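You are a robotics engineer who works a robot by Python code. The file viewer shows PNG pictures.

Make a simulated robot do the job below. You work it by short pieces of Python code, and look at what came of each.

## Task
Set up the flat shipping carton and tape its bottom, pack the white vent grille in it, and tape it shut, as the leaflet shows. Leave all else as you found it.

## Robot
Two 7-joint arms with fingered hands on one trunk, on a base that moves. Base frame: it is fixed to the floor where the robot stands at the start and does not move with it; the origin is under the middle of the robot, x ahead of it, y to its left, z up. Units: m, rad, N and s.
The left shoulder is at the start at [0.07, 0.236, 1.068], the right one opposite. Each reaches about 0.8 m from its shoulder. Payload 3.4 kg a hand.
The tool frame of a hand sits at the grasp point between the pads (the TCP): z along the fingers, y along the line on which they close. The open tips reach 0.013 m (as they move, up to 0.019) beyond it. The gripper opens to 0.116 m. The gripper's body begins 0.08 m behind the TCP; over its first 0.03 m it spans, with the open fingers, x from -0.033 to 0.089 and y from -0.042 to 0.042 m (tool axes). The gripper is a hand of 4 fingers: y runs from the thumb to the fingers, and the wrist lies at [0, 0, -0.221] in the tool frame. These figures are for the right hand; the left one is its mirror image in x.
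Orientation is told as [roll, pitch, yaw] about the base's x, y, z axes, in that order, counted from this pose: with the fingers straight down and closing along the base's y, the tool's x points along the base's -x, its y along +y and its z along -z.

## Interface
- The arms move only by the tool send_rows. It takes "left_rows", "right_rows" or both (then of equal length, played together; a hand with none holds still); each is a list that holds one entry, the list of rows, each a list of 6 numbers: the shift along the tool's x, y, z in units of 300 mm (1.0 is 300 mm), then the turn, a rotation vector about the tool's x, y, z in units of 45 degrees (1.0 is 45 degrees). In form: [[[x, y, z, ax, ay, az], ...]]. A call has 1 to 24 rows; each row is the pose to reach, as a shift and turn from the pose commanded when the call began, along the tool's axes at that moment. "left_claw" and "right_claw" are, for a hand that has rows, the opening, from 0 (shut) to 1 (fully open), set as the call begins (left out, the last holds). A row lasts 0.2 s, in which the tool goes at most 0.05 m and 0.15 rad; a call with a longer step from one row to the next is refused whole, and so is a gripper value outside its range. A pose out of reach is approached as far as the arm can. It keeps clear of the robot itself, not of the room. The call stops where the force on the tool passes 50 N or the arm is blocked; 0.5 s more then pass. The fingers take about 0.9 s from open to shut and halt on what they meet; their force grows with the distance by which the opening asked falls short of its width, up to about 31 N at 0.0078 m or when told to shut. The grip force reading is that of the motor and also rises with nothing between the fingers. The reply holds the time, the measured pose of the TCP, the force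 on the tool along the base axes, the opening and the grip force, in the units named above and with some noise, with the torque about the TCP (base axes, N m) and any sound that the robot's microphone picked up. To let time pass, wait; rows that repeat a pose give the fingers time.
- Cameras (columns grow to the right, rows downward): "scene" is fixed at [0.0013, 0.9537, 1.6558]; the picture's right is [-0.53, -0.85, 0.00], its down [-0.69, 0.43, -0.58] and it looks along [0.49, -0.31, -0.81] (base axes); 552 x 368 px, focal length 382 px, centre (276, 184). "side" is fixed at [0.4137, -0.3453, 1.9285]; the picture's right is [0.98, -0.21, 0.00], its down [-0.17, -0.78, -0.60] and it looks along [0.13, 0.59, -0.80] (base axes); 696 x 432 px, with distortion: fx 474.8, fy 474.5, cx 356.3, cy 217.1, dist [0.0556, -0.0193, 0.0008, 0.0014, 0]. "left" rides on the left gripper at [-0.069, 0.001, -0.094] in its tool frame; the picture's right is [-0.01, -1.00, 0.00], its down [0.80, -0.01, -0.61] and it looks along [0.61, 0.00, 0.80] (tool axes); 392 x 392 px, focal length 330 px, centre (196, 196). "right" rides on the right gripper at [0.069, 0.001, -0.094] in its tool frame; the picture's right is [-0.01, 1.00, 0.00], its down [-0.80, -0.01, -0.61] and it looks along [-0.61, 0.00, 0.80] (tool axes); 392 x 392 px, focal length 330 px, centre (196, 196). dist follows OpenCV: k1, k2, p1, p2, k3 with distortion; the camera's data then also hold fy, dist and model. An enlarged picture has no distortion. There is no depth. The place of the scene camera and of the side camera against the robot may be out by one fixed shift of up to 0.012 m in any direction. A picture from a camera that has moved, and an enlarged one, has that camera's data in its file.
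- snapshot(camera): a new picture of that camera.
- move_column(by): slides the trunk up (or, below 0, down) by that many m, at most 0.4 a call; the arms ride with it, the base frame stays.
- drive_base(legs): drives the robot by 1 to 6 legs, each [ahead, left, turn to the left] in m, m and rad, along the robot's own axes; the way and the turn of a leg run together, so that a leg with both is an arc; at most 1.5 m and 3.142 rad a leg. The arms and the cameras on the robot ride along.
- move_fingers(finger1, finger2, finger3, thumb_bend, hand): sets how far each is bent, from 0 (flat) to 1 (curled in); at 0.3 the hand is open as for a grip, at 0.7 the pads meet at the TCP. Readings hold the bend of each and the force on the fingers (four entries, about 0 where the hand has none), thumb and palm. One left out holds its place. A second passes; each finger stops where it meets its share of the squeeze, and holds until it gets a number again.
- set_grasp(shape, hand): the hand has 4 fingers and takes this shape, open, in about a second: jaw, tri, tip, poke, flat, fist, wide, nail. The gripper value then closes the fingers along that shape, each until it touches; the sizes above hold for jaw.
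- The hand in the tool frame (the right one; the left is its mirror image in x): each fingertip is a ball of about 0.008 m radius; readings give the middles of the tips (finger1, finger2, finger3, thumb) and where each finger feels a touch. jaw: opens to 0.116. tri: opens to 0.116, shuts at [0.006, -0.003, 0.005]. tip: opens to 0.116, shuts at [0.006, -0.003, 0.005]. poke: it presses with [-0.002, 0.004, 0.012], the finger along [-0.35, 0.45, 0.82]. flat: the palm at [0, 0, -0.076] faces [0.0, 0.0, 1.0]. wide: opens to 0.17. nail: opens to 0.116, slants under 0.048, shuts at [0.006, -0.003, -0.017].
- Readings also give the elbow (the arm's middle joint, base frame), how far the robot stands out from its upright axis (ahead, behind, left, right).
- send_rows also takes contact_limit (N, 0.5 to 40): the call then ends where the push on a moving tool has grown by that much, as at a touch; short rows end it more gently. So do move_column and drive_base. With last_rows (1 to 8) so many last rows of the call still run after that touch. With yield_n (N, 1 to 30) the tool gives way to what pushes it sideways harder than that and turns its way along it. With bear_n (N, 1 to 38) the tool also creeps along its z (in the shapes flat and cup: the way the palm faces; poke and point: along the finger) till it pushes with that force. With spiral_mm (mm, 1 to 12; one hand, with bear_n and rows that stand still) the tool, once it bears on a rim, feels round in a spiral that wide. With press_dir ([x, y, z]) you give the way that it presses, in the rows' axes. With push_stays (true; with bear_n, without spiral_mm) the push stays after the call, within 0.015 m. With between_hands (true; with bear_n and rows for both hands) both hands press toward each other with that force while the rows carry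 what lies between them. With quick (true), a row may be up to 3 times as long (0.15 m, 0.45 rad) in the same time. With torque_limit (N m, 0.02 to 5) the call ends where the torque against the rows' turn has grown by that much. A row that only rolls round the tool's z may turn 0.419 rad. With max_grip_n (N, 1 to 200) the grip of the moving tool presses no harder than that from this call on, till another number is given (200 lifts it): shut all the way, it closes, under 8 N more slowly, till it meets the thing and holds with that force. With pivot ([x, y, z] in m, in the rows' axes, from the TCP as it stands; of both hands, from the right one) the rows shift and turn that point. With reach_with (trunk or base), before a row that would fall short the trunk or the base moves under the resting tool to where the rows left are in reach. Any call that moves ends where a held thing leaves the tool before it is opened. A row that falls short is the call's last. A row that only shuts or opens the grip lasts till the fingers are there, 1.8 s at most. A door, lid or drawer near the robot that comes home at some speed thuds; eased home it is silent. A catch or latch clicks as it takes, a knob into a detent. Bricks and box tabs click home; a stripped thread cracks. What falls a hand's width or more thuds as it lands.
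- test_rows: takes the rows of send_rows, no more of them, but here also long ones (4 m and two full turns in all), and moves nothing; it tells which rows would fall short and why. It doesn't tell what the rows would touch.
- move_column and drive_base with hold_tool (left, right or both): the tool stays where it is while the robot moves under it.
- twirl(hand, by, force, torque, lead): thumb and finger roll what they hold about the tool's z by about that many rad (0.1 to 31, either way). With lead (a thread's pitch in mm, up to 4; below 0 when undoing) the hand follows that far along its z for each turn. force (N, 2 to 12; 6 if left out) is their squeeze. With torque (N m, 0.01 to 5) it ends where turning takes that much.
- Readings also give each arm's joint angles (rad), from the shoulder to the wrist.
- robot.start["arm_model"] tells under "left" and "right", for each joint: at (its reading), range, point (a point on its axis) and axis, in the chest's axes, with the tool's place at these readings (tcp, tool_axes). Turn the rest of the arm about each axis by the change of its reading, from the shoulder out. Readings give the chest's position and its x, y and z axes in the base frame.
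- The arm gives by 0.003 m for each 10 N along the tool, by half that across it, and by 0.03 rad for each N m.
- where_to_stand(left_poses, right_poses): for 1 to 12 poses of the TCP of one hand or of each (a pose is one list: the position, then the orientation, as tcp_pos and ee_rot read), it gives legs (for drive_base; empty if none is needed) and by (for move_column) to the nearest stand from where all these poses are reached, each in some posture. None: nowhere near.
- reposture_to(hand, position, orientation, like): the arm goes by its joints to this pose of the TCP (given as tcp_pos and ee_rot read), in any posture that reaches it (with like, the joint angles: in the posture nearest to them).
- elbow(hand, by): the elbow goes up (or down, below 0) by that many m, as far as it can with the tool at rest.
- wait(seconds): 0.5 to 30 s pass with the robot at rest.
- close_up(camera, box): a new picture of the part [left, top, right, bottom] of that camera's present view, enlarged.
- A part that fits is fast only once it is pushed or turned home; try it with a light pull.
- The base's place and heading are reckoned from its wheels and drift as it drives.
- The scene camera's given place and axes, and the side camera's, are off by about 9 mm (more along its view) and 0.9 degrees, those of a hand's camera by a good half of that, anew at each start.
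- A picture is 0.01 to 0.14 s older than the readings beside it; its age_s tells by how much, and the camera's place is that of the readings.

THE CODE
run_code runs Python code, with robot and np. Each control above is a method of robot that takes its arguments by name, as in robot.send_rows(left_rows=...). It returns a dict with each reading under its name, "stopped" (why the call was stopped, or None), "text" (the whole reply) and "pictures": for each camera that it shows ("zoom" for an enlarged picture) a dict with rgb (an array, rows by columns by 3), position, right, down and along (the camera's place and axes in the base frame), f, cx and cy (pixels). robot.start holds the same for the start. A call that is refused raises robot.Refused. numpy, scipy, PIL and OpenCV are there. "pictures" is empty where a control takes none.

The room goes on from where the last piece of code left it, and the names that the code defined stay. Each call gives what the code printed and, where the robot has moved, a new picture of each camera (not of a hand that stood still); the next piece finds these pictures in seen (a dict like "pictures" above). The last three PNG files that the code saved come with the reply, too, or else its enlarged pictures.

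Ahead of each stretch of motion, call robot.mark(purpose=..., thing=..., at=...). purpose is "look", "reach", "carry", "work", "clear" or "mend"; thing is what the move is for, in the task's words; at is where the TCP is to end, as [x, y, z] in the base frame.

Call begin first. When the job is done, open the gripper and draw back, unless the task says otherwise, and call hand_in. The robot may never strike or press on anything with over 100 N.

Request:
begin()

```text
The code runs in /workdir/runs/start0.
clock: 0.0
left_tcp_pos: [0.2374, 0.6631, 0.8826]
left_ee_rot: [-0.002, 0.0, 0.0]
left_contact_force: [-0.5, 0.3, -0.2]
left_ft_torque: [0.01, -0.03, 0.02]
left_finger_gap: 0.1159
left_grip_force: 0.1
left_shape: jaw
left_bend: [0.3, 0.3, 0.3, 0.3]
left_finger forces: [0.0, 0.1, 0.1, 0.0, 0.0, 0.0]
left_fingertips: [[-0.0188, 0.0652, 0.0046], [0.0194, 0.0647, 0.005], [0.0185, -0.0662, 0.0045], [-0.0183, -0.0654, 0.0063]]
left_joint angles: [0.613, 2.159, -1.075, 1.522, -1.056, 1.264, -2.159]
left_elbow: [0.0068, 0.4775, 1.1817]
right_tcp_pos: [0.3467, 0.0285, 0.9118]
right_ee_rot: [-0.002, 0.0, -0.001]
right_contact_force: [-0.3, 0.5, 0.0]
right_ft_torque: [0.02, 0.01, 0.0]
right_finger_gap: 0.1159
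right_grip_force: 0.0
right_shape: jaw
right_bend: [0.3, 0.3, 0.3, 0.3]
right_finger forces: [0.0, 0.0, 0.1, 0.0, 0.1, 0.0]
right_fingertips: [[0.0186, 0.066, 0.0056], [-0.0189, 0.0662, 0.006], [-0.0186, -0.0654, 0.0048], [0.0192, -0.0662, 0.0049]]
right_joint angles: [1.381, 0.176, -1.206, 1.883, 1.485, -1.939, 0.086]
right_elbow: [0.3392, -0.2576, 1.0275]
trunk travel left (down, up): [-0.575, 0.365]
robot x, y, heading: [0.0018, -0.0003, -0.005]
stands out: [0.413, 0.263, 0.739, 0.319]
chest position: [0.0022, 0.003, 1.0675]
chest axes: [[1.0, 0.0, -0.0017], [0.0, 1.0, -0.002], [0.0017, 0.002, 1.0]]
at 0 s; pictures: scene, right, left, side
```

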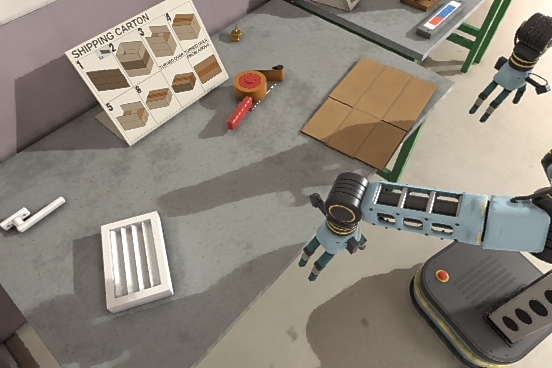

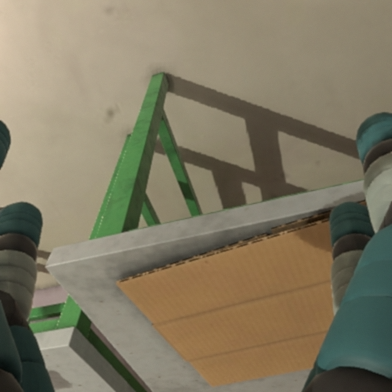

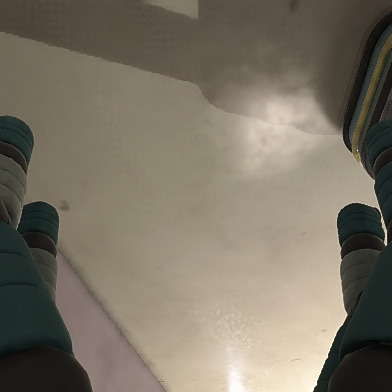

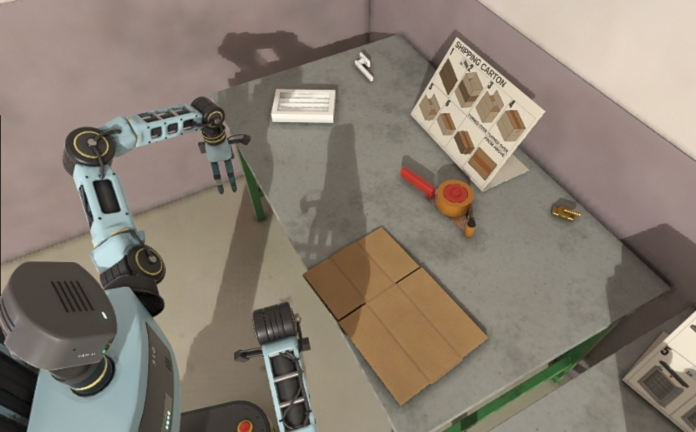

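```python
from PIL import Image
import os
print(os.getcwd())
print(robot.start.keys())
r=robot.close_up(camera="scene",box=[55,0,240,150])
print(r['text'])
im=r['pictures']['zoom']['rgb'];print(im.shape)
Image.fromarray(im).save('leaf.png')
r=robot.close_up(camera="side",box=[400,30,560,200])
Image.fromarray(r['pictures']['zoom']['rgb']).save('leaf2.png')
```

```text
/workdir/runs/start0
dict_keys(['stopped', 'text', 'clock', 'left_tcp_pos', 'left_ee_rot', 'left_contact_force', 'left_ft_torque', 'left_finger_gap', 'left_grip_force', 'left_shape', 'left_bend', 'left_finger forces', 'left_fingertips', 'left_joint angles', 'left_elbow', 'right_tcp_pos', 'right_ee_rot', 'right_contact_force', 'right_ft_torque', 'right_finger_gap', 'right_grip_force', 'right_shape', 'right_bend', 'right_finger forces', 'right_fingertips', 'right_joint angles', 'right_elbow', 'trunk travel left (down, up)', 'robot x, y, heading', 'stands out', 'chest position', 'chest axes', 'pictures', 'arm_model'])
2.45 times; it has an f, cx and cy of its own
(368, 552, 3)
at 0 s; pictures: leaf.png, leaf2.png
```

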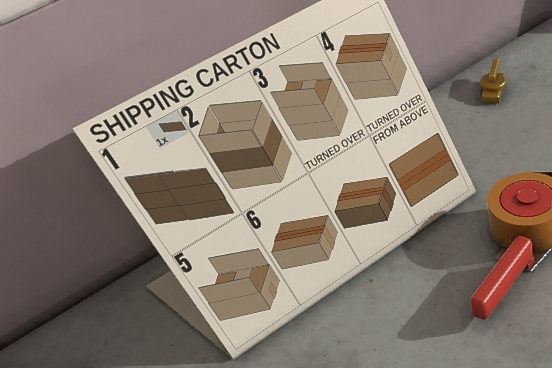

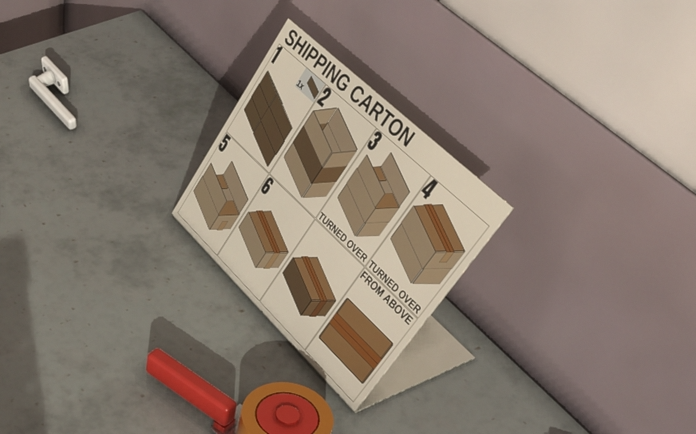

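```python
def zoom(cam,box,name=None):
    r=robot.close_up(camera=cam,box=box)
    p=r['pictures']['zoom']
    if name: Image.fromarray(p['rgb']).save(name)
    return p
zoom("scene",[75,25,165,85],'a.png')
zoom("scene",[135,5,225,65],'b.png')
zoom("scene",[100,70,190,130],'c.png')
```

```text
at 0 s; pictures: a.png, b.png, c.png
```

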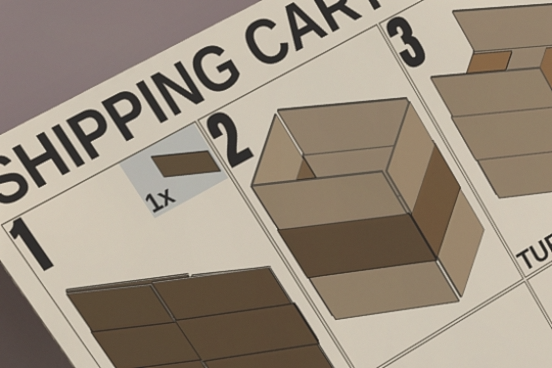

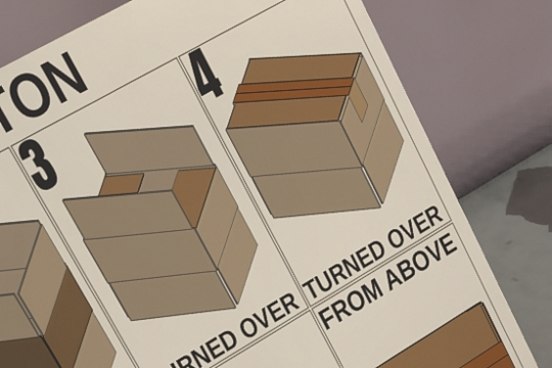

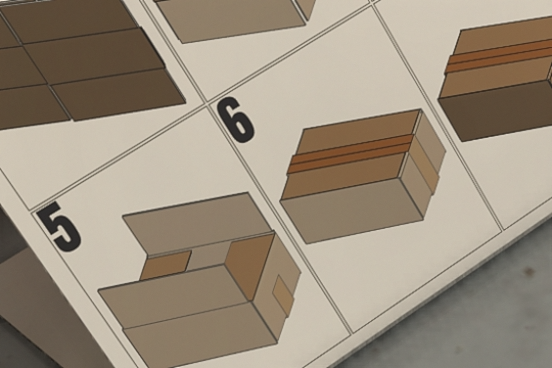

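```python
zoom("scene",[150,45,240,105],'a.png')
zoom("scene",[205,55,305,135],'b.png')
zoom("side",[385,155,500,245],'c.png')
```

```text
at 0 s; pictures: a.png, b.png, c.png
```

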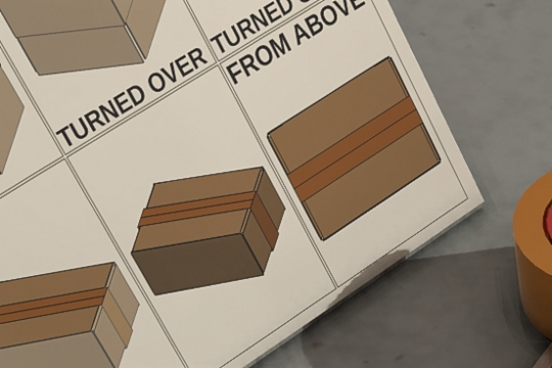

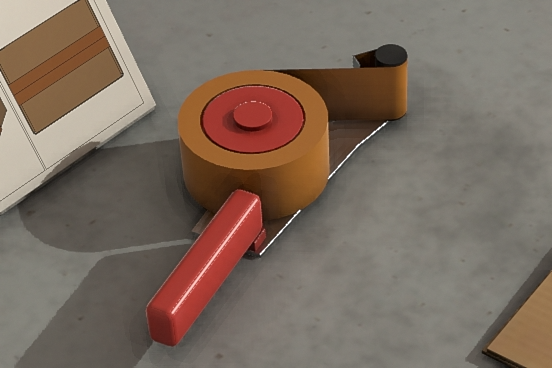

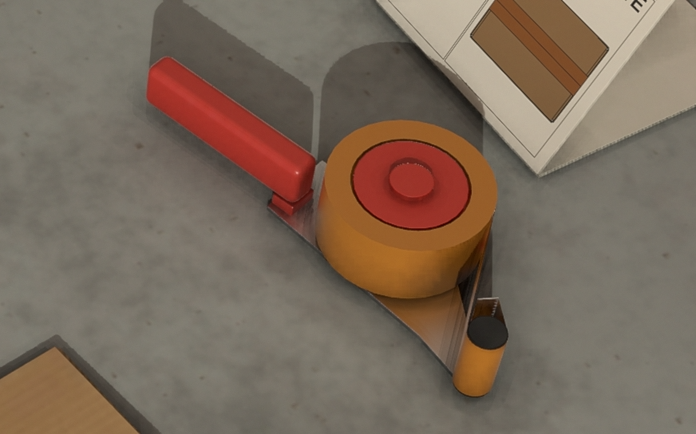

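```python
z1=zoom("scene",[250,58,295,88],'a.png')
z2=zoom("side",[445,205,495,240],'b.png')
z3=zoom("scene",[295,50,445,175],'c.png')
for k,v in robot.start['pictures'].items():
    print(k,{a:(b if a!='rgb' else b.shape) for a,b in v.items()})
print({a:(b if a!='rgb' else b.shape) for a,b in z2.items()})
print(robot.start['arm_model'])
```

```text
scene {'position': array([1.3000e-03, 9.5370e-01, 1.6558e+00]), 'right': array([-0.5284, -0.849 ,  0.    ]), 'down': array([-0.6915,  0.4304, -0.5801]), 'along': array([ 0.4925, -0.3065, -0.8146]), 'f': 382.1, 'cx': 276.0, 'cy': 184.0, 'age_s': 0.114, 'rgb': (368, 552, 3)}
right {'position': array([0.2784, 0.03  , 1.0056]), 'right': array([ 0.01  ,  1.    , -0.0013]), 'down': array([ 0.795 , -0.0072,  0.6064]), 'along': array([ 0.6064, -0.007 , -0.7951]), 'f': 330.4, 'cx': 196.0, 'cy': 196.0, 'age_s': 0.126, 'rgb': (392, 392, 3)}
left {'position': array([0.3047, 0.6627, 0.9746]), 'right': array([ 0.0089, -1.    ,  0.0012]), 'down': array([-0.7942, -0.0064,  0.6076]), 'along': array([-0.6076, -0.0064, -0.7943]), 'f': 330.4, 'cx': 196.0, 'cy': 196.0, 'age_s': 0.103, 'rgb': (392, 392, 3)}
side {'position': array([ 0.4137, -0.3453,  1.9285]), 'right': array([ 0.977 , -0.2131,  0.    ]), 'down': array([-0.17  , -0.7795, -0.6028]), 'along': array([ 0.1285,  0.589 , -0.7979]), 'f': 474.8, 'cx': 356.3, 'cy': 217.1, 'fy': 474.5, 'dist': array([ 0.0556, -0.0193,  0.0008,  0.0014,  0.    ]), 'model': 'radial', 'age_s': 0.107, 'rgb': (432, 696, 3)}
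{'position': array([ 0.4137, -0.3453,  1.9285]), 'right': array([ 0.977 , -0.2131,  0.    ]), 'down': array([-0.17  , -0.7795, -0.6028]), 'along': array([ 0.1285,  0.589 , -0.7979]), 'f': 5901.8, 'cx': -1058.5, 'cy': 150.0, 'age_s': 0.107, 'rgb': (434, 696, 3)}
{'left': {'at': [0.61261, 2.15967, -1.07495, 1.52175, -1.05592, 1.26292, -2.15845], 'range': [[-1.15192, 2.96706], [-0.40143, 2.56563], [-2.56563, 2.56563], [0.03491, 2.51327], [-2.86234, 2.86234], [-2.00713, 2.00713], [-3.00197, 3.00197]], 'point': [[0.0682, 0.167, 0.0005], [0.0682, 0.2339, 0.0007], [0.0419, 0.3021, 0.0381], [0.0039, 0.4751, 0.116], [0.0706, 0.5496, 0.1004], [0.2345, 0.6589, 0.0386], [0.2346, 0.6591, -0.0164]], 'axis': [[0.0, -1.0, -0.002], [0.8171, -0.0012, 0.5764], [0.3202, -0.8306, -0.4556], [-0.4906, 0.266, -0.8298], [-0.7937, -0.5294, 0.2996], [-0.5545, 0.8322, 0.0013], [-0.0023, -0.0031, 1.0]], 'slides': [False, False, False, False, False, False, False], 'tcp': [0.235, 0.6596, -0.1828], 'tool_axes': [[-1.0, -0.0001, -0.0023], [-0.0001, 1.0, 0.0031], [0.0023, 0.0031, -1.0]]}, 'right': {'at': [1.3809, 0.17663, -1.2062, 1.88286, 1.4851, -1.93906, 0.085], 'range': [[-1.15192, 2.96706], [-0.40143, 2.56563], [-2.56563, 2.56563], [0.03491, 2.51327], [-2.86234, 2.86234], [-2.00713, 2.00713], [-3.00197, 3.00197]], 'point': [[0.0682, -0.1714, -0.0001], [0.0682, -0.2383, -0.0003], [0.1476, -0.2527, -0.0154], [0.3392, -0.2599, -0.0415], [0.3599, -0.1664, -0.0085], [0.3434, 0.0252, 0.0663], [0.3435, 0.0254, 0.0113]], 'axis': [[0.0, -1.0, -0.002], [-0.1871, 0.002, -0.9823], [0.9671, -0.1754, -0.1845], [0.1132, -0.353, 0.9288], [-0.0799, 0.9285, 0.3626], [0.9964, 0.0847, 0.0028], [0.0026, 0.0031, -1.0]], 'slides': [False, False, False, False, False, False, False], 'tcp': [0.3439, 0.0259, -0.1551], 'tool_axes':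 [[-1.0, 0.0002, -0.0026], [0.0001, 1.0, 0.0031], [0.0026, 0.0031, -1.0]]}}
at 0 s; pictures: a.png, b.png, c.png
```

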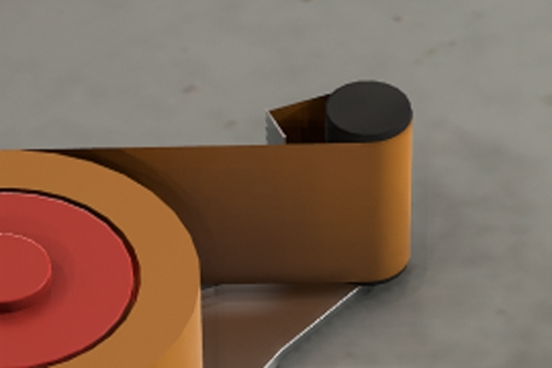

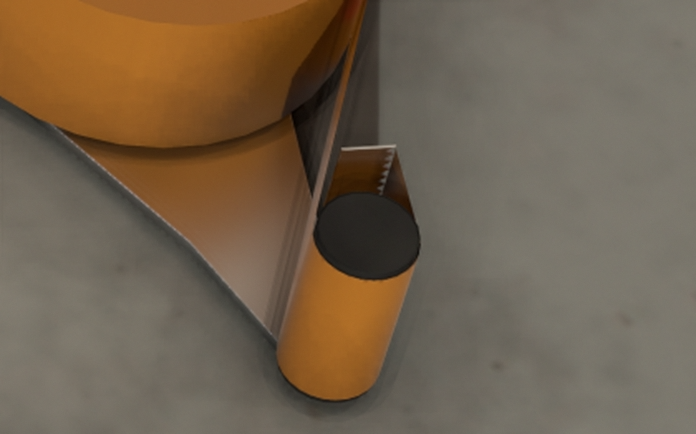

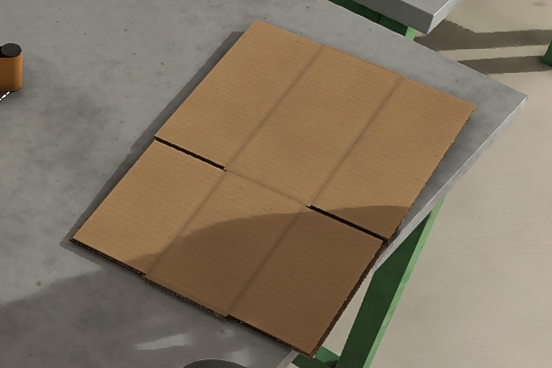

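```python
import cv2
from scipy.spatial.transform import Rotation as Rot
np.set_printoptions(precision=4,suppress=True,linewidth=160)
def ray(p,u,v):
    if 'dist' in p:
        K=np.array([[p['f'],0,p['cx']],[0,p['fy'],p['cy']],[0,0,1]])
        x,y=cv2.undistortPoints(np.array([[[u,v]]],float),K,np.array(p['dist'],float))[0,0]
    else:
        x=(u-p['cx'])/p['f'];y=(v-p['cy'])/p['f']
    d=np.array(p['along'])+x*np.array(p['right'])+y*np.array(p['down'])
    return np.array(p['position']),d/np.linalg.norm(d)
def tri(*obs):
    A=np.zeros((3,3));b=np.zeros(3);R=[]
    for p,u,v in obs:
        o,d=ray(p,u,v);M=np.eye(3)-np.outer(d,d);A+=M;b+=M@o;R.append((o,M))
    X=np.linalg.solve(A,b)
    return X,[round(float(np.linalg.norm(M@(X-o))),4) for o,M in R]
def onz(p,u,v,z):
    o,d=ray(p,u,v);return o+d*(z-o[2])/d[2]
def proj(p,X):
    X=np.atleast_2d(X)-np.array(p['position'])
    x=X@np.array(p['right']);y=X@np.array(p['down']);z=X@np.array(p['along'])
    x=x/z;y=y/z
    if 'dist' in p:
        k1,k2,p1,p2,k3=p['dist'];r2=x*x+y*y;s=1+k1*r2+k2*r2*r2+k3*r2**3
        x,y=x*s+2*p1*x*y+p2*(r2+2*x*x),y*s+p1*(r2+2*y*y)+2*p2*x*y
        return np.c_[p['f']*x+p['cx'],p['fy']*y+p['cy']]
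    return np.c_[p['f']*x+p['cx'],p['f']*y+p['cy']]
zc_scene=z3
zc_side=zoom("side",[280,215,520,415],'a.png')
zoom("side",[290,255,370,335],'b.png')
zoom("scene",[340,120,420,175],'c.png')
```

```text
at 0 s; pictures: a.png, b.png, c.png
```

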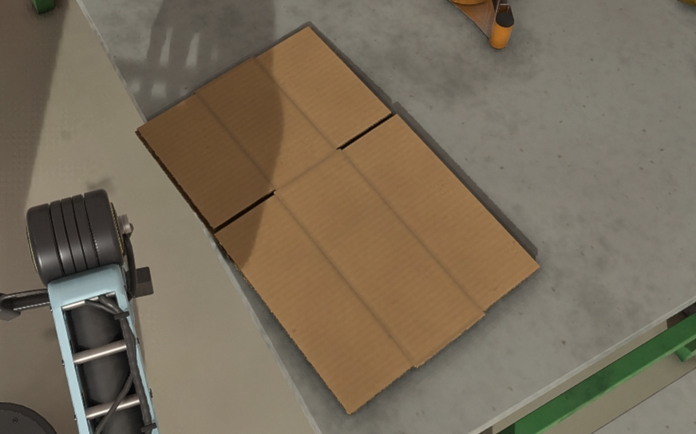

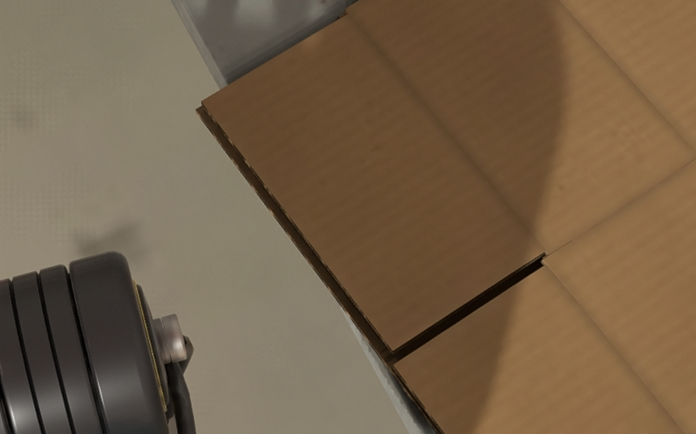

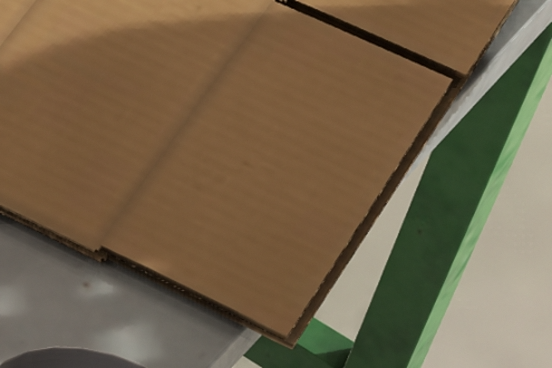

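```python
S=robot.start['pictures']
pairs={
 'far-left(short,far)':((72,239),(308,26)),
 'far-right(long,far)':((255,19),(540,266)),
 'near-right':((475,104),(349,414)),
 'near-left':((312,354),(138,129)),
 'slot far outer':((156,139),(394,114)),
 'slot far inner':((226,169),(340,149)),
 'slot near inner':((309,206),(274,191)),
 'slot near outer':((386,240),(215,231)),
 'left crease far':((146,274),(255,57)),
 'left crease near':((229,316),(196,92)),
 'right crease far':((323,45),(485,315)),
 'right crease near':((402,76),(416,368)),
}
C={}
for k,(a,b) in pairs.items():
    X,e=tri((zc_scene,*a),(zc_side,*b));C[k]=X;print(k,X,e)
for a,b in [('far-left(short,far)','far-right(long,far)'),('near-left','near-right'),('near-left','far-left(short,far)'),('near-right','far-right(long,far)'),('slot far outer','slot far inner'),('slot near inner','slot far inner'),('slot near inner','slot near outer'),('left crease far','slot far inner'),('right crease far','slot far inner'),('left crease near','slot near inner'),('right crease near','slot near inner')]:
    d=C[b]-C[a];print(a,'|',b,np.linalg.norm(d).round(4),np.degrees(np.arctan2(d[1],d[0])).round(1))
zt1=zoom("side",[180,20,460,200],'a.png')
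zt2=zoom("scene",[80,195,200,325],'b.png')
zt3=zoom("side",[260,75,350,135],'c.png')
```

```text
far-left(short,far) [0.6631 0.4513 0.7791] [0.0005, 0.0005]
far-right(long,far) [0.8407 0.0568 0.7897] [0.0015, 0.0015]
near-right [ 0.5814 -0.056   0.7917] [0.0016, 0.0016]
near-left [0.4116 0.3391 0.781 ] [0.0019, 0.0019]
slot far outer [0.7349 0.2886 0.7866] [0.0004, 0.0004]
slot far inner [0.6538 0.2533 0.7884] [0.0007, 0.0007]
slot near inner [0.5608 0.2143 0.7895] [0.0004, 0.0004]
slot near outer [0.4808 0.1784 0.7891] [0.0009, 0.0009]
left crease far [0.5809 0.4153 0.7811] [0.001, 0.001]
left crease near [0.4931 0.3776 0.7807] [0.0023, 0.0023]
right crease far [0.7598 0.0164 0.7871] [0.0016, 0.0016]
right crease near [ 0.6659 -0.0238  0.7877] [0.0015, 0.0015]
far-left(short,far) | far-right(long,far) 0.4328 -65.8
near-left | near-right 0.4301 -66.7
near-left | far-left(short,far) 0.2755 24.1
near-right | far-right(long,far) 0.2828 23.5
slot far outer | slot far inner 0.0885 -156.5
slot near inner | slot far inner 0.1009 22.8
slot near inner | slot near outer 0.0876 -155.9
left crease far | slot far inner 0.1777 -65.8
right crease far | slot far inner 0.2596 114.1
left crease near | slot near inner 0.1771 -67.5
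right crease near | slot near inner 0.2603 113.8
at 0 s; pictures: a.png, b.png, c.png
```

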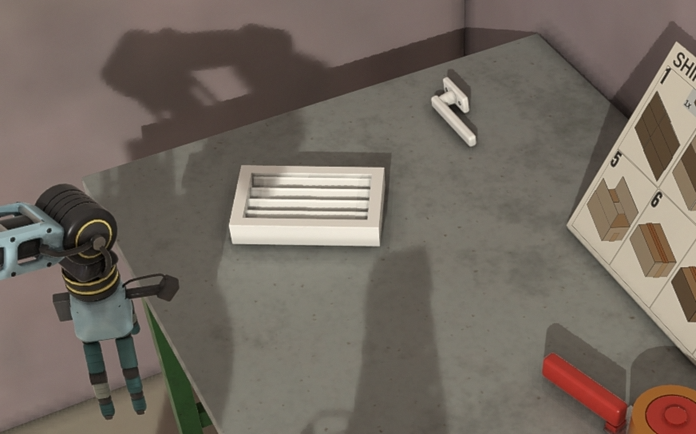

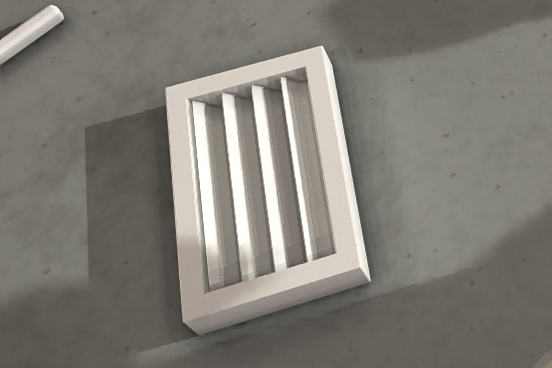

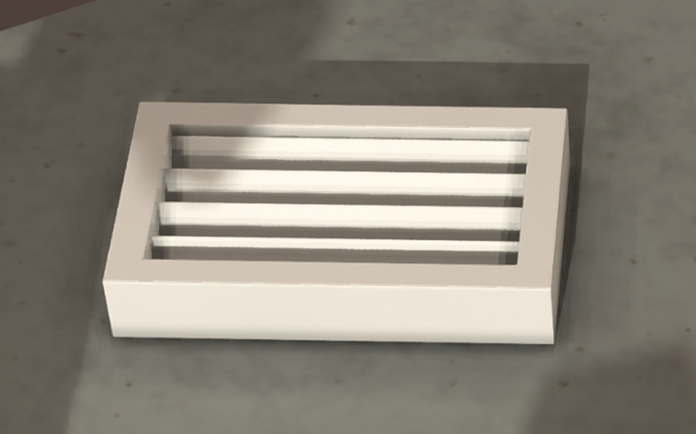

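```python
G={}
for k,a,b in [('g far-left(+x,+y)',(166,88),(567,109)),('g (+x,-y)',(322,46),(551,288)),('g (-x,-y)',(359,265),(104,280)),('g (-x,+y)',(182,320),(140,102)),('g bot(-x,-y)',(371,281),(113,336))]:
    X,e=tri((zt2,*a),(zt3,*b));G[k]=X;print(k,X,e)
ks=list(G)
for i in range(4):
    d=G[ks[(i+1)%4]]-G[ks[i]];print(np.linalg.norm(d),np.degrees(np.arctan2(d[1],d[0])))
zg1=zoom("scene",[205,55,305,135],'a.png')
zg2=zoom("side",[385,155,500,245],'b.png')
T={}
for k,a,b in [('hub',(253,114),(411,179)),('roller top',(391,55),(487,331)),('handle end top',(160,305),(162,63)),('handle root top',(248,195),(301,163)),('blade tip top',(353,57),(499,298)),('plate corner',(261,254),(268,206))]:
    X,e=tri((zg1,*a),(zg2,*b));T[k]=X;print(k,X,e)
print('roller',tri((z1,369,109),(z2,367,235)))
print('blade outer',tri((z1,267,112),(z2,396,146)))
print('blade inner',tri((z1,287,137),(z2,342,149)))
print('table corner near right',tri((zc_scene,527,95),(S['right'],47,263)))
print('carton near right', tri((zc_scene,475,104),(S['right'],118,283)),tri((zc_side,349,414),(S['right'],118,283)))
for n,(u,v) in dict(a=(213,92),b=(401,34),c=(669,288),d=(447,431),e=(303,272)).items(): print(n,onz(S['side'],u,v,0.775))
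for n,(u,v) in dict(a=(131,146),b=(229,79),c=(95,117)).items(): print('leaflet',n,onz(S['scene'],u,v,0.775))
print('leaflet top',tri((S['scene'],65,53),(S['side'],455,37)),tri((S['scene'],191,0),(S['side'],545,113)))
```

```text
g far-left(+x,+y) [0.6434 1.0803 0.8009] [0.0014, 0.0014]
g (+x,-y) [0.6096 0.9445 0.8031] [0.0016, 0.0016]
g (-x,-y) [0.3974 0.9966 0.8036] [0.0014, 0.0014]
g (-x,+y) [0.4304 1.1325 0.8012] [0.0013, 0.0013]
g bot(-x,-y) [0.3962 0.9954 0.7685] [0.0021, 0.0021]
0.13988892259083627 -104.00193360521098
0.21848612932796194 166.2233069973317
0.13990573191158734 76.34908514855806
0.21934267963146564 -13.780335459688166
hub [0.902  0.4937 0.8311] [0.0002, 0.0002]
roller top [0.9076 0.3734 0.8293] [0.0004, 0.0004]
handle end top [0.7812 0.6339 0.8177] [0.0004, 0.0004]
handle root top [0.844  0.5316 0.8174] [0.0001, 0.0001]
blade tip top [0.9241 0.3966 0.8266] [0.0001, 0.0001]
plate corner [0.8274 0.5334 0.7761] [0.0002, 0.0002]
roller (array([0.9079, 0.3726, 0.8289]), [0.0006, 0.0006])
blade outer (array([0.9239, 0.3963, 0.8274]), [0.0002, 0.0002])
blade inner (array([0.911 , 0.3977, 0.8281]), [0.0002, 0.0002])
table corner near right (array([ 0.5768, -0.1509,  0.7548]), [0.0099, 0.0099])
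carton near right (array([ 0.5859, -0.0645,  0.7751]), [0.0082, 0.0082]) (array([ 0.5801, -0.0562,  0.7731]), [0.0048, 0.0048])
a [0.1974 1.1994 0.775 ]
b [0.9928 1.4199 0.775 ]
c [1.3674 0.0952 0.775 ]
d [ 0.6699 -0.1265  0.775 ]
e [0.4128 0.3499 0.775 ]
leaflet a [0.8878 0.9221 0.775 ]
leaflet b [1.0062 0.5231 0.775 ]
leaflet c [1.0689 0.9787 0.775 ]
leaflet top (array([1.0304, 0.9683, 1.0345]), [0.0009, 0.0009]) (array([1.1504, 0.5639, 1.0165]), [0.0119, 0.0119])
at 0 s; pictures: a.png, b.png
```

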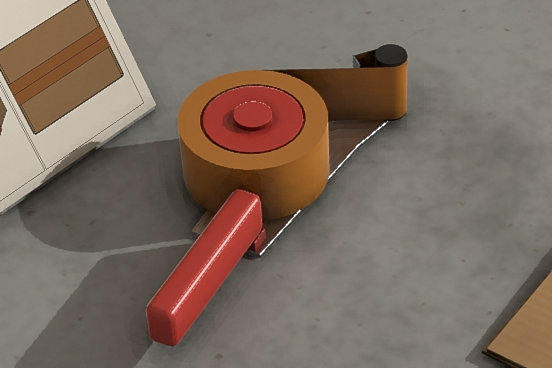

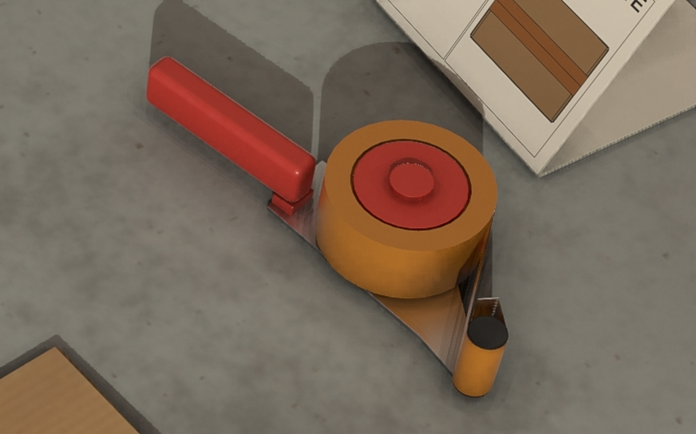

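```python
import time
R0=np.diag([-1.,1,-1])
def rpy2R(r): return Rot.from_euler('xyz',r).as_matrix()@R0
def R2rpy(R): return Rot.from_matrix(R@R0.T).as_euler('xyz')
last=robot.start
def pose(h,r=None):
    r=r or last
    return np.array(r[h+'_tcp_pos']),rpy2R(r[h+'_ee_rot'])
def tips(h,r=None):
    r=r or last
    p,R=pose(h,r);return p+np.array(r[h+'_fingertips'])@R.T
def zoom_at(cam,X,half=25,ref=None):
    ref=ref or S[cam]
    u,v=proj(ref,X).mean(0);H,W=ref['rgb'].shape[:2]
    hw=half*W/H
    u=np.clip(u,hw,W-hw);v=np.clip(v,half,H-half)
    return zoom(cam,[float(u-hw),float(v-half),float(u+hw),float(v+half)])
def draw(p,pts,name,col=(0,255,0),rad=3,lines=None,scale=1):
    im=np.ascontiguousarray(p['rgb']).copy()
    if scale!=1: im=cv2.resize(im,None,fx=scale,fy=scale,interpolation=cv2.INTER_CUBIC)
    if pts is not None:
        for i,(u,v) in enumerate(proj(p,pts)*scale):
            cv2.circle(im,(int(round(u)),int(round(v))),rad,col,1)
    for L in (lines or []):
        q=(proj(p,np.array(L))*scale).round().astype(np.int32);cv2.polylines(im,[q],False,col,1)
    Image.fromarray(im).save(name)
za=zoom_at('scene',tips('left'),30);draw(za,tips('left'),'a.png');print(proj(za,tips('left')))
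zb=zoom_at('scene',tips('right'),30);draw(zb,tips('right'),'b.png');print(proj(zb,tips('right')))
zc=zoom_at('side',tips('left'),36);draw(zc,tips('left'),'c.png');print(proj(zc,tips('left')))
```

```text
[[ 97.775  229.4117]
 [161.0375 317.2864]
 [455.6525 131.207 ]
 [389.8707  57.3197]]
[[209.9821 263.775 ]
 [143.1853 213.2571]
 [340.7646 105.3807]
 [409.4468 152.9011]]
[[377.2433 113.841 ]
 [300.911  126.7855]
 [313.9752 320.183 ]
 [392.5328 308.8002]]
at 0 s; pictures: a.png, b.png, c.png
```

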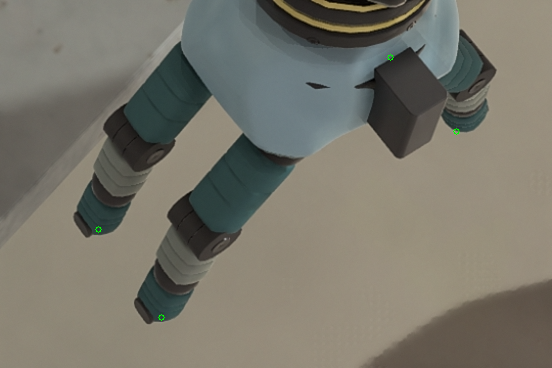

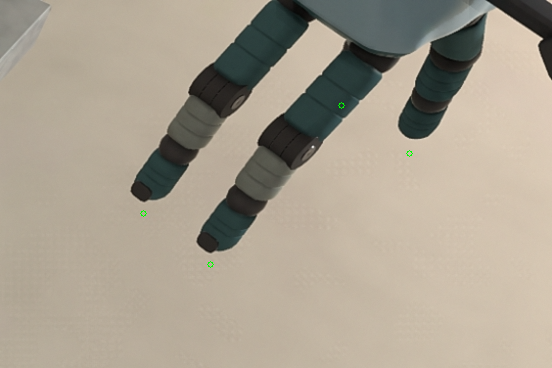

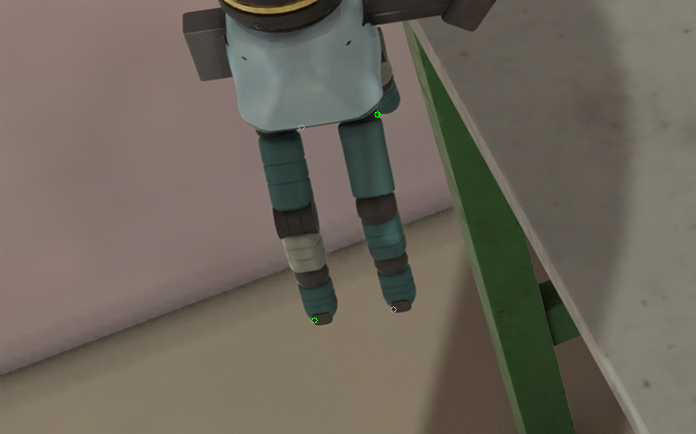

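```python
from scipy.optimize import least_squares
# observation store: known points (in odometry frame of a stand) and tie points
KN=[]  # (cam,pic,u,v,X,stand)
TIE={} # name -> [(cam,pic,u,v,stand)]
def strip(p): return {k:v for k,v in p.items() if k!='rgb'}
def addk(cam,p,uv,X,st=0): KN.append((cam,strip(p),uv[0],uv[1],np.array(X),st))
def addt(n,cam,p,uv,st=0,hR=None): TIE.setdefault(n,[]).append((cam,strip(p),uv[0],uv[1],st))
tl=tips('left');tr=tips('right')
for i,uv in [(0,(97,214)),(1,(160,301)),(2,(462,110))]: addk('scene',za,uv,tl[i])
for i,uv in [(0,(217,235)),(1,(150,184)),(3,(418,122))]: addk('scene',zb,uv,tr[i])
for i,uv in [(2,(319,307)),(3,(398,295)),(0,(383,99))]: addk('side',zc,uv,tl[i])
for k,(a,b) in pairs.items(): addt(k,'scene',zc_scene,a);addt(k,'side',zc_side,b)
for k,a,b in [('g0',(166,88),(567,109)),('g1',(322,46),(551,288)),('g2',(359,265),(104,280)),('g3',(182,320),(140,102)),('g2b',(371,281),(113,336))]:
    addt(k,'scene',zt2,a);addt(k,'side',zt3,b)
for k,a,b in [('hub',(253,114),(411,179)),('plate corner',(261,254),(268,206))]:
    addt(k,'scene',zg1,a);addt(k,'side',zg2,b)
for k,a,b in [('roller',(369,109),(367,235)),('blade outer',(267,112),(396,146)),('blade inner',(287,137),(342,149))]:
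    addt(k,'scene',z1,a);addt(k,'side',z2,b)
zr=zoom('right',[30,190,230,390],'a.png')
zs=zoom('scene',[405,55,465,115],'b.png')
zd=zoom('side',[375,372,471,432],'c.png')
```

```text
at 0 s; pictures: a.png, b.png, c.png
```

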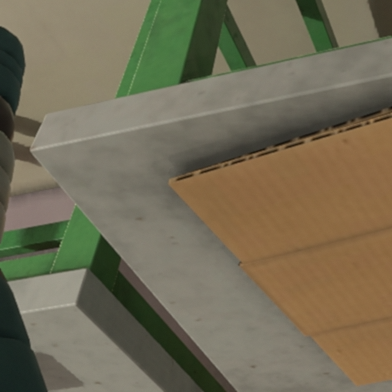

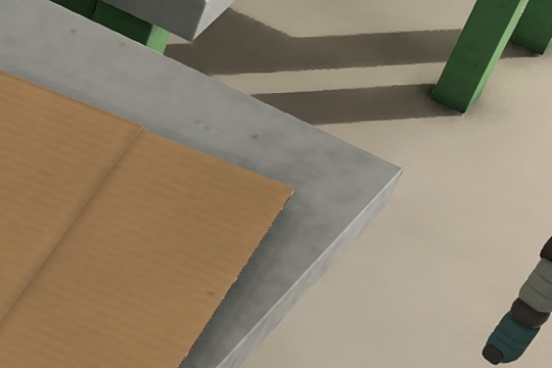

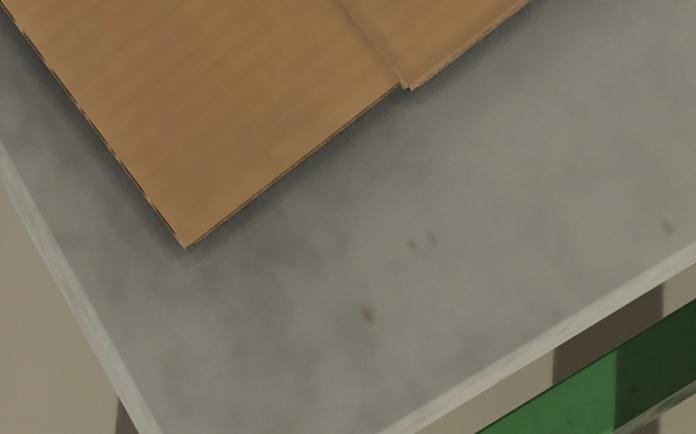

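```python
def rect(p,c,z,half=0.06,res=0.0005,ang=0):
    n=int(2*half/res);g=(np.arange(n)-n/2)*res
    A,B=np.meshgrid(g,g)  # image right = -y', image up = +x'
    ca,sa=np.cos(ang),np.sin(ang)
    xl=-B;yl=-A
    X=np.c_[(c[0]+ca*xl-sa*yl).ravel(),(c[1]+sa*xl+ca*yl).ravel(),np.full(n*n,z)]
    uv=proj(p,X).astype(np.float32)
    return cv2.remap(np.ascontiguousarray(p['rgb']),uv[:,0].reshape(n,n),uv[:,1].reshape(n,n),cv2.INTER_LINEAR)
def hp(im):
    g=im.astype(np.float32).mean(2);return cv2.GaussianBlur(g,(0,0),2)-cv2.GaussianBlur(g,(0,0),14)
PL=[]
for c in [(0.72,-0.03),(0.95,0.1),(1.15,0.2),(0.85,0.22),(0.7,0.72),(0.55,0.78),(0.7,0.88),(0.75,1.08),(0.36,0.88),(0.5,1.2),(1.05,0.35),(0.68,0.56)]:
    X=np.array([*c,0.772])
    pa=zoom_at('scene',X,32);pb=zoom_at('side',X,36)
    A=hp(rect(pa,c,0.772,0.07));B=hp(rect(pb,c,0.772,0.04))
    m=cv2.matchTemplate(A,B,cv2.TM_CCOEFF_NORMED);_,sc,_,loc=cv2.minMaxLoc(m)
    du=(loc[0]-(A.shape[1]-B.shape[1])/2)*0.0005;dv=(loc[1]-(A.shape[0]-B.shape[0])/2)*0.0005
    Xa=X+np.array([-dv,-du,0])
    print(c,round(sc,2),(Xa-X)[:2],tri((pa,*proj(pa,Xa)[0]),(pb,*proj(pb,X)[0])))
    if sc>0.5: PL.append((c,pa,proj(pa,Xa)[0],pb,proj(pb,X)[0]))
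Image.fromarray(np.zeros((8,8,3),np.uint8)).save('a.png')
```

```text
(0.72, -0.03) 0.38 [ 0.03 -0.01] (array([ 0.7279, -0.0278,  0.7827]), [0.0112, 0.0112])
(0.95, 0.1) 0.98 [ 0.0055 -0.0045] (array([0.9496, 0.0994, 0.7756]), [0.0013, 0.0013])
(1.15, 0.2) 0.95 [ 0.006 -0.003] (array([1.1499, 0.1997, 0.7747]), [0.0015, 0.0015])
(0.85, 0.22) 0.87 [ 0.004  -0.0035] (array([0.8498, 0.2191, 0.7749]), [0.0009, 0.0009])
(0.7, 0.72) 0.92 [-0.0015  0.001 ] (array([0.7   , 0.7208, 0.7707]), [0.0004, 0.0004])
(0.55, 0.78) 0.98 [-0.0035  0.001 ] (array([0.5492, 0.781 , 0.7699]), [0.0013, 0.0013])
(0.7, 0.88) 0.96 [-0.0035  0.003 ] (array([0.7002, 0.883 , 0.7684]), [0.0008, 0.0008])
(0.75, 1.08) 0.98 [-0.005  0.005] (array([0.751 , 1.0863, 0.766 ]), [0.0009, 0.0009])
(0.36, 0.88) 0.97 [-0.0055  0.001 ] (array([0.358 , 0.8815, 0.769 ]), [0.0023, 0.0023])
(0.5, 1.2) 0.84 [-0.0115 -0.03  ] (array([0.491 , 1.1711, 0.7861]), [0.0097, 0.0097])
(1.05, 0.35) 0.96 [ 0.004  -0.0015] (array([1.0502, 0.3498, 0.7736]), [0.0011, 0.0011])
(0.68, 0.56) 0.95 [-0.0005 -0.0005] (array([0.6797, 0.5597, 0.7721]), [0.0003, 0.0003])
at 0 s; pictures: a.png
```

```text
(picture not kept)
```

```python
PLANE=[]
for i,(c,pa,a,pb,b) in enumerate(PL):
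    if c==(0.5,1.2): continue
    n='pl%d'%i;addt(n,'scene',pa,a);addt(n,'side',pb,b);PLANE.append(n)
addt('tc','scene',zs,(402,168));addt('tc','right',zr,(31,149));PLANE.append('tc')
addt('sp1','scene',zs,(255,137));addt('sp1','side',zd,(367,315));addt('sp1','right',zr,(135,199));PLANE.append('sp1')
addt('sp2','scene',zs,(209,127));addt('sp2','side',zd,(411,244));addt('sp2','right',zr,(173,241));PLANE.append('sp2')
addt('cnr','scene',zs,(293,189));addt('cnr','side',zd,(187,246));addt('cnr','right',zr,(170,180))
PLANE.append('g2b')
CAMS=['scene','side','right','left']
COR={c:np.zeros(6) for c in CAMS}
ODO={0:np.zeros(3)}   # stand -> (dx,dy,dyaw about the robot's place): world = odo corrected
ODOC={0:np.zeros(2)}
ZT=0.772; ZTOBS=[]
def o2w(X,st,odo=None):
    d=(odo or ODO)[st];c=np.r_[ODOC[st],0];Rz=Rot.from_rotvec([0,0,d[2]]).as_matrix()
    return (np.asarray(X)-c)@Rz.T+c+np.r_[d[:2],0]
def w2o(X,st):
    d=ODO[st];c=np.r_[ODOC[st],0];Rz=Rot.from_rotvec([0,0,d[2]]).as_matrix()
    return (np.asarray(X)-c-np.r_[d[:2],0])@Rz+c
def corr(cam,p,st=None,cor=None,odo=None):
    st=STAND if st is None else st
    c=(cor or COR)[cam];q=dict(p)
    M=np.c_[p['right'],p['down'],p['along']]
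    U,_,Vt=np.linalg.svd(M);M=U@Vt
    pos=np.array(p['position'])+M@c[:3];M=M@Rot.from_rotvec(c[3:]).as_matrix()
    if cam in('left','right'):
        pos=o2w(pos,st,odo);M=Rot.from_rotvec([0,0,(odo or ODO)[st][2]]).as_matrix()@M
    q.update(position=pos,right=M[:,0],down=M[:,1],along=M[:,2]);return q
STAND=0
def BA(verbose=True):
    global ZT
    sts=[s for s in ODO if s!=0]
    def unpack(x):
        cor={c:x[6*i:6*i+6] for i,c in enumerate(CAMS)};odo={0:np.zeros(3)}
        for i,s in enumerate(sts): odo[s]=x[25+3*i:28+3*i]
        return cor,x[24],odo
    def res(x,det=False):
        cor,zt,odo=unpack(x);r=[];D={}
        for c in CAMS:
            sp,sr=(0.009,0.012) if c in('scene','side') else (0.003,0.006)
            r+=list(cor[c][:3]/sp)+list(cor[c][3:]/sr)
        for s in sts: r+=list(odo[s]/[0.02,0.02,0.02])
        for z in ZTOBS: r.append((zt-z)/0.0007)
        for i,(cam,p,u,v,X,st) in enumerate(KN):
            o,d=ray(corr(cam,p,st,cor,odo),u,v);e=np.cross(o2w(X,st,odo)-o,d);r+=list(e/0.0012);D['k%d'%i]=np.linalg.norm(e)
        for n,obs in TIE.items():
            rs=[ray(corr(cam,p,st,cor,odo),u,v) for cam,p,u,v,st in obs]
            A=sum(np.eye(3)-np.outer(d,d) for o,d in rs);b=sum((np.eye(3)-np.outer(d,d))@o for o,d in rs)
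            if n in PLANE: A=A+np.diag([0,0,100.]);b=b+np.array([0,0,100*zt])
            X=np.linalg.solve(A,b);m=0
            for o,d in rs:
                e=np.cross(X-o,d);r+=list(e/0.0007);m=max(m,np.linalg.norm(e))
            D[n]=(X,m)
        return D if det else np.array(r)
    x0=np.r_[np.concatenate([COR[c] for c in CAMS]),ZT,np.concatenate([ODO[s] for s in sts]) if sts else []]
    s=least_squares(res,x0,loss='soft_l1',x_scale=0.01)
    cor,ZT,odo=unpack(s.x);COR.update(cor);ODO.update(odo)
    D=res(s.x,True)
    if verbose:
        print('ZT',ZT,'cost',s.cost);print(COR);print(ODO)
    return D
D=BA()
for k,v in D.items(): print(k,v)
```

```text
ZT 0.7622566693548245 cost 52.12594078437451
{'scene': array([ 0.0008,  0.0043,  0.01  , -0.0031,  0.0005,  0.0066]), 'side': array([-0.0003,  0.0109,  0.0038,  0.0024, -0.0028,  0.0015]), 'right': array([ 0.0016,  0.0026,  0.0015, -0.0019,  0.003 , -0.0029]), 'left': array([0., 0., 0., 0., 0., 0.])}
{0: array([0., 0., 0.])}
k0 0.0009197330609018363
k1 0.0015310631309683527
k2 0.001183384720206283
k3 0.00019635964329119677
k4 0.0002501176414951123
k5 0.00015601323242906475
k6 0.0012732189853202954
k7 0.000974653570172189
k8 0.0006603882333018734
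far-left(short,far) (array([0.659 , 0.4511, 0.7681]), np.float64(0.00019423657495824286))
far-right(long,far) (array([0.8366, 0.0554, 0.7756]), np.float64(0.0005105569159718841))
near-right (array([ 0.5771, -0.0572,  0.776 ]), np.float64(0.0011845285714554095))
near-left (array([0.4074, 0.3396, 0.7686]), np.float64(0.0009767281253292197))
slot far outer (array([0.7307, 0.288 , 0.7743]), np.float64(0.0006271867177309319))
slot far inner (array([0.6496, 0.2529, 0.7756]), np.float64(0.0007606056770406402))
slot near inner (array([0.5566, 0.2141, 0.7762]), np.float64(0.00029081992510469006))
slot near outer (array([0.4765, 0.1784, 0.7753]), np.float64(0.0005002829001347004))
left crease far (array([0.5768, 0.4153, 0.7697]), np.float64(0.0005102359054446776))
left crease near (array([0.489 , 0.378 , 0.7688]), np.float64(0.0015961118296625124))
right crease far (array([0.7557, 0.015 , 0.7724]), np.float64(0.0007705034418052165))
right crease near (array([ 0.6617, -0.0251,  0.7724]), np.float64(0.0008304813554837265))
g0 (array([0.6389, 1.0772, 0.7965]), np.float64(0.00012615765053150302))
g1 (array([0.6053, 0.9427, 0.7972]), np.float64(0.00036201691912692973))
g2 (array([0.3938, 0.9953, 0.7983]), np.float64(0.0006327703074954362))
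g3 (array([0.4268, 1.1297, 0.7976]), np.float64(0.0008773798016091649))
g2b (array([0.3928, 0.9946, 0.7623]), np.float64(0.00047747437110734145))
hub (array([0.8975, 0.4922, 0.8208]), np.float64(0.00022988103919260067))
plate corner (array([0.823 , 0.5324, 0.7661]), np.float64(0.00026447518929303016))
roller (array([0.9035, 0.3712, 0.8176]), np.float64(3.204300137865796e-05))
blade outer (array([0.9195, 0.3948, 0.8163]), np.float64(0.00044293940982593604))
blade inner (array([0.9066, 0.3963, 0.817 ]), np.float64(0.0003811135448393186))
pl0 (array([0.9453, 0.0977, 0.7623]), np.float64(0.00017737070598103182))
pl1 (array([1.1451, 0.1976, 0.7623]), np.float64(0.000296609057530752))
pl2 (array([0.8455, 0.218 , 0.7623]), np.float64(0.00027438841527216987))
pl3 (array([0.6957, 0.7199, 0.7623]), np.float64(0.0002628872700451179))
pl4 (array([0.5451, 0.7805, 0.7623]), np.float64(6.344529576856685e-05))
pl5 (array([0.6955, 0.8811, 0.7623]), np.float64(0.0003364103458554931))
pl6 (array([0.7457, 1.0825, 0.7623]), np.float64(0.0004658427356552623))
pl7 (array([0.3544, 0.8813, 0.7623]), np.float64(0.0001320773183912509))
pl9 (array([1.0455, 0.348 , 0.7623]), np.float64(0.00029408195141690025))
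pl10 (array([0.6755, 0.5593, 0.7623]), np.float64(0.0001440269745677652))
tc (array([ 0.5649, -0.1369,  0.7623]), np.float64(1.872735770503675e-05))
sp1 (array([ 0.626 , -0.0879,  0.7622]), np.float64(0.009097921377857584))
sp2 (array([ 0.6501, -0.0696,  0.7623]), np.float64(0.002857718244242308))
cnr (array([ 0.5772, -0.0578,  0.7744]), np.float64(0.0002643223309936287))
at 0 s; pictures: none, as the robot has not moved
```

```python
for n in('sp1','sp2'): TIE[n]=TIE[n][:2]
D=BA()
def cs(p,cam=None):
    if cam is None:
        cam='scene' if abs(p['position'][1]-0.9537)<1e-3 else 'side'
    return corr(cam,p)
Ss=cs(S['scene']);Sd=cs(S['side'])
for n,(u,v) in dict(a=(213,92),b=(401,34),c=(669,288)).items(): print(n,onz(Sd,u,v,ZT))
print(onz(cs(zt1),84,178,ZT),onz(cs(zt1),538,34,ZT),D['tc'])
# robot base outline on floor-ish
for uv in [(408,290),(415,255),(440,243),(425,330),(470,366)]: print('base',onz(Ss,*uv,0.12))
print('leg',onz(Sd,262,222,0), onz(cs(zs),463,112,0))
AM=robot.start['arm_model']
def fk(h,q,full=False):
    m=AM[h];R=np.eye(3);t=np.zeros(3);P=[];Ax=[]
    for i in range(7):
        a=np.array(m['axis'][i]);a=a/np.linalg.norm(a);p=np.array(m['point'][i])
        P.append(R@p+t);Ax.append(R@a)
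        Ri=Rot.from_rotvec(a*(q[i]-m['at'][i])).as_matrix()
        t=R@(p-Ri@p)+t;R=R@Ri
    T=np.array(m['tool_axes']).T;U,_,Vt=np.linalg.svd(T);T=U@Vt
    if full: return R@np.array(m['tcp'])+t,R@T,np.array(P),np.array(Ax)
    return R@np.array(m['tcp'])+t,R@T
for h in('left','right'):
    p,R,P,Ax=fk(h,AM[h]['at'],True);print(h,np.linalg.norm(P[3]-P[1]),np.linalg.norm(P[5]-P[3]),np.linalg.norm(p-P[5]))
    p,R,P,Ax=fk(h,np.zeros(7),True);print(p,R,P,Ax,sep='\n')
zoom('side',[0,230,260,432],'a.png');zoom('scene',[380,170,552,368],'b.png')
```

```text
ZT 0.761984964583217 cost 23.304722392394602
{'scene': array([ 0.0006,  0.0043,  0.0099, -0.0032,  0.0006,  0.0064]), 'side': array([ 0.0003,  0.0108,  0.0036,  0.0023, -0.0032,  0.0015]), 'right': array([ 0.0018,  0.002 ,  0.0004, -0.0025,  0.0027, -0.002 ]), 'left': array([0., 0., 0., 0., 0., 0.])}
{0: array([0., 0., 0.])}
a [0.1902 1.2082 0.762 ]
b [0.9907 1.4284 0.762 ]
c [1.3645 0.0937 0.762 ]
[0.1818 1.1979 0.762 ] [0.9818 1.4285 0.762 ] (array([ 0.5651, -0.1374,  0.762 ]), np.float64(0.00017649040152574184))
base [0.1815 0.2083 0.12  ]
base [0.2798 0.0743 0.12  ]
base [ 0.263  -0.0592  0.12  ]
base [0.0302 0.2636 0.12  ]
base [-0.1495  0.2165  0.12  ]
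leg [0.2455 1.1451 0.    ] [ 1.0789 -1.2018  0.    ]
left 0.2749654887435876 0.30487630278524436 0.22140167117707127
[ 0.0695  0.2355 -0.7977]
[[ 0.0001  1.      0.0016]
 [ 1.     -0.0001  0.0021]
 [ 0.0021  0.0016 -1.    ]]
[[ 0.0682  0.167   0.0005]
 [ 0.0682  0.2339  0.0007]
 [ 0.0684  0.2341 -0.0814]
 [ 0.0974  0.2344 -0.2727]
 [ 0.0689  0.2346 -0.3698]
 [ 0.0692  0.235  -0.5763]
 [ 0.0693  0.2351 -0.6313]]
[[ 0.     -1.     -0.002 ]
 [ 1.     -0.0001  0.0017]
 [-0.0017 -0.0021  1.    ]
 [ 0.     -1.     -0.0021]
 [-0.0017 -0.002   1.    ]
 [-0.0001 -1.     -0.0021]
 [-0.0016 -0.0021  1.    ]]
right 0.27496363395911105 0.3048286239840347 0.22140167117707127
[ 0.0695 -0.2366 -0.7986]
[[ 0.0002  1.      0.0018]
 [ 1.     -0.0002  0.002 ]
 [ 0.002   0.0018 -1.    ]]
[[ 0.0682 -0.1714 -0.0001]
 [ 0.0681 -0.2383 -0.0002]
 [ 0.0683 -0.2381 -0.0823]
 [ 0.0973 -0.2378 -0.2737]
 [ 0.0688 -0.2375 -0.3708]
 [ 0.0691 -0.2371 -0.5772]
 [ 0.0692 -0.237  -0.6322]]
[[ 0.     -1.     -0.002 ]
 [-1.      0.     -0.0017]
 [ 0.0017  0.002  -1.    ]
 [-0.0001 -1.     -0.002 ]
 [ 0.0017  0.002  -1.    ]
 [-0.0002 -1.     -0.002 ]
 [ 0.0018  0.002  -1.    ]]
at 0 s; pictures: a.png, b.png
```

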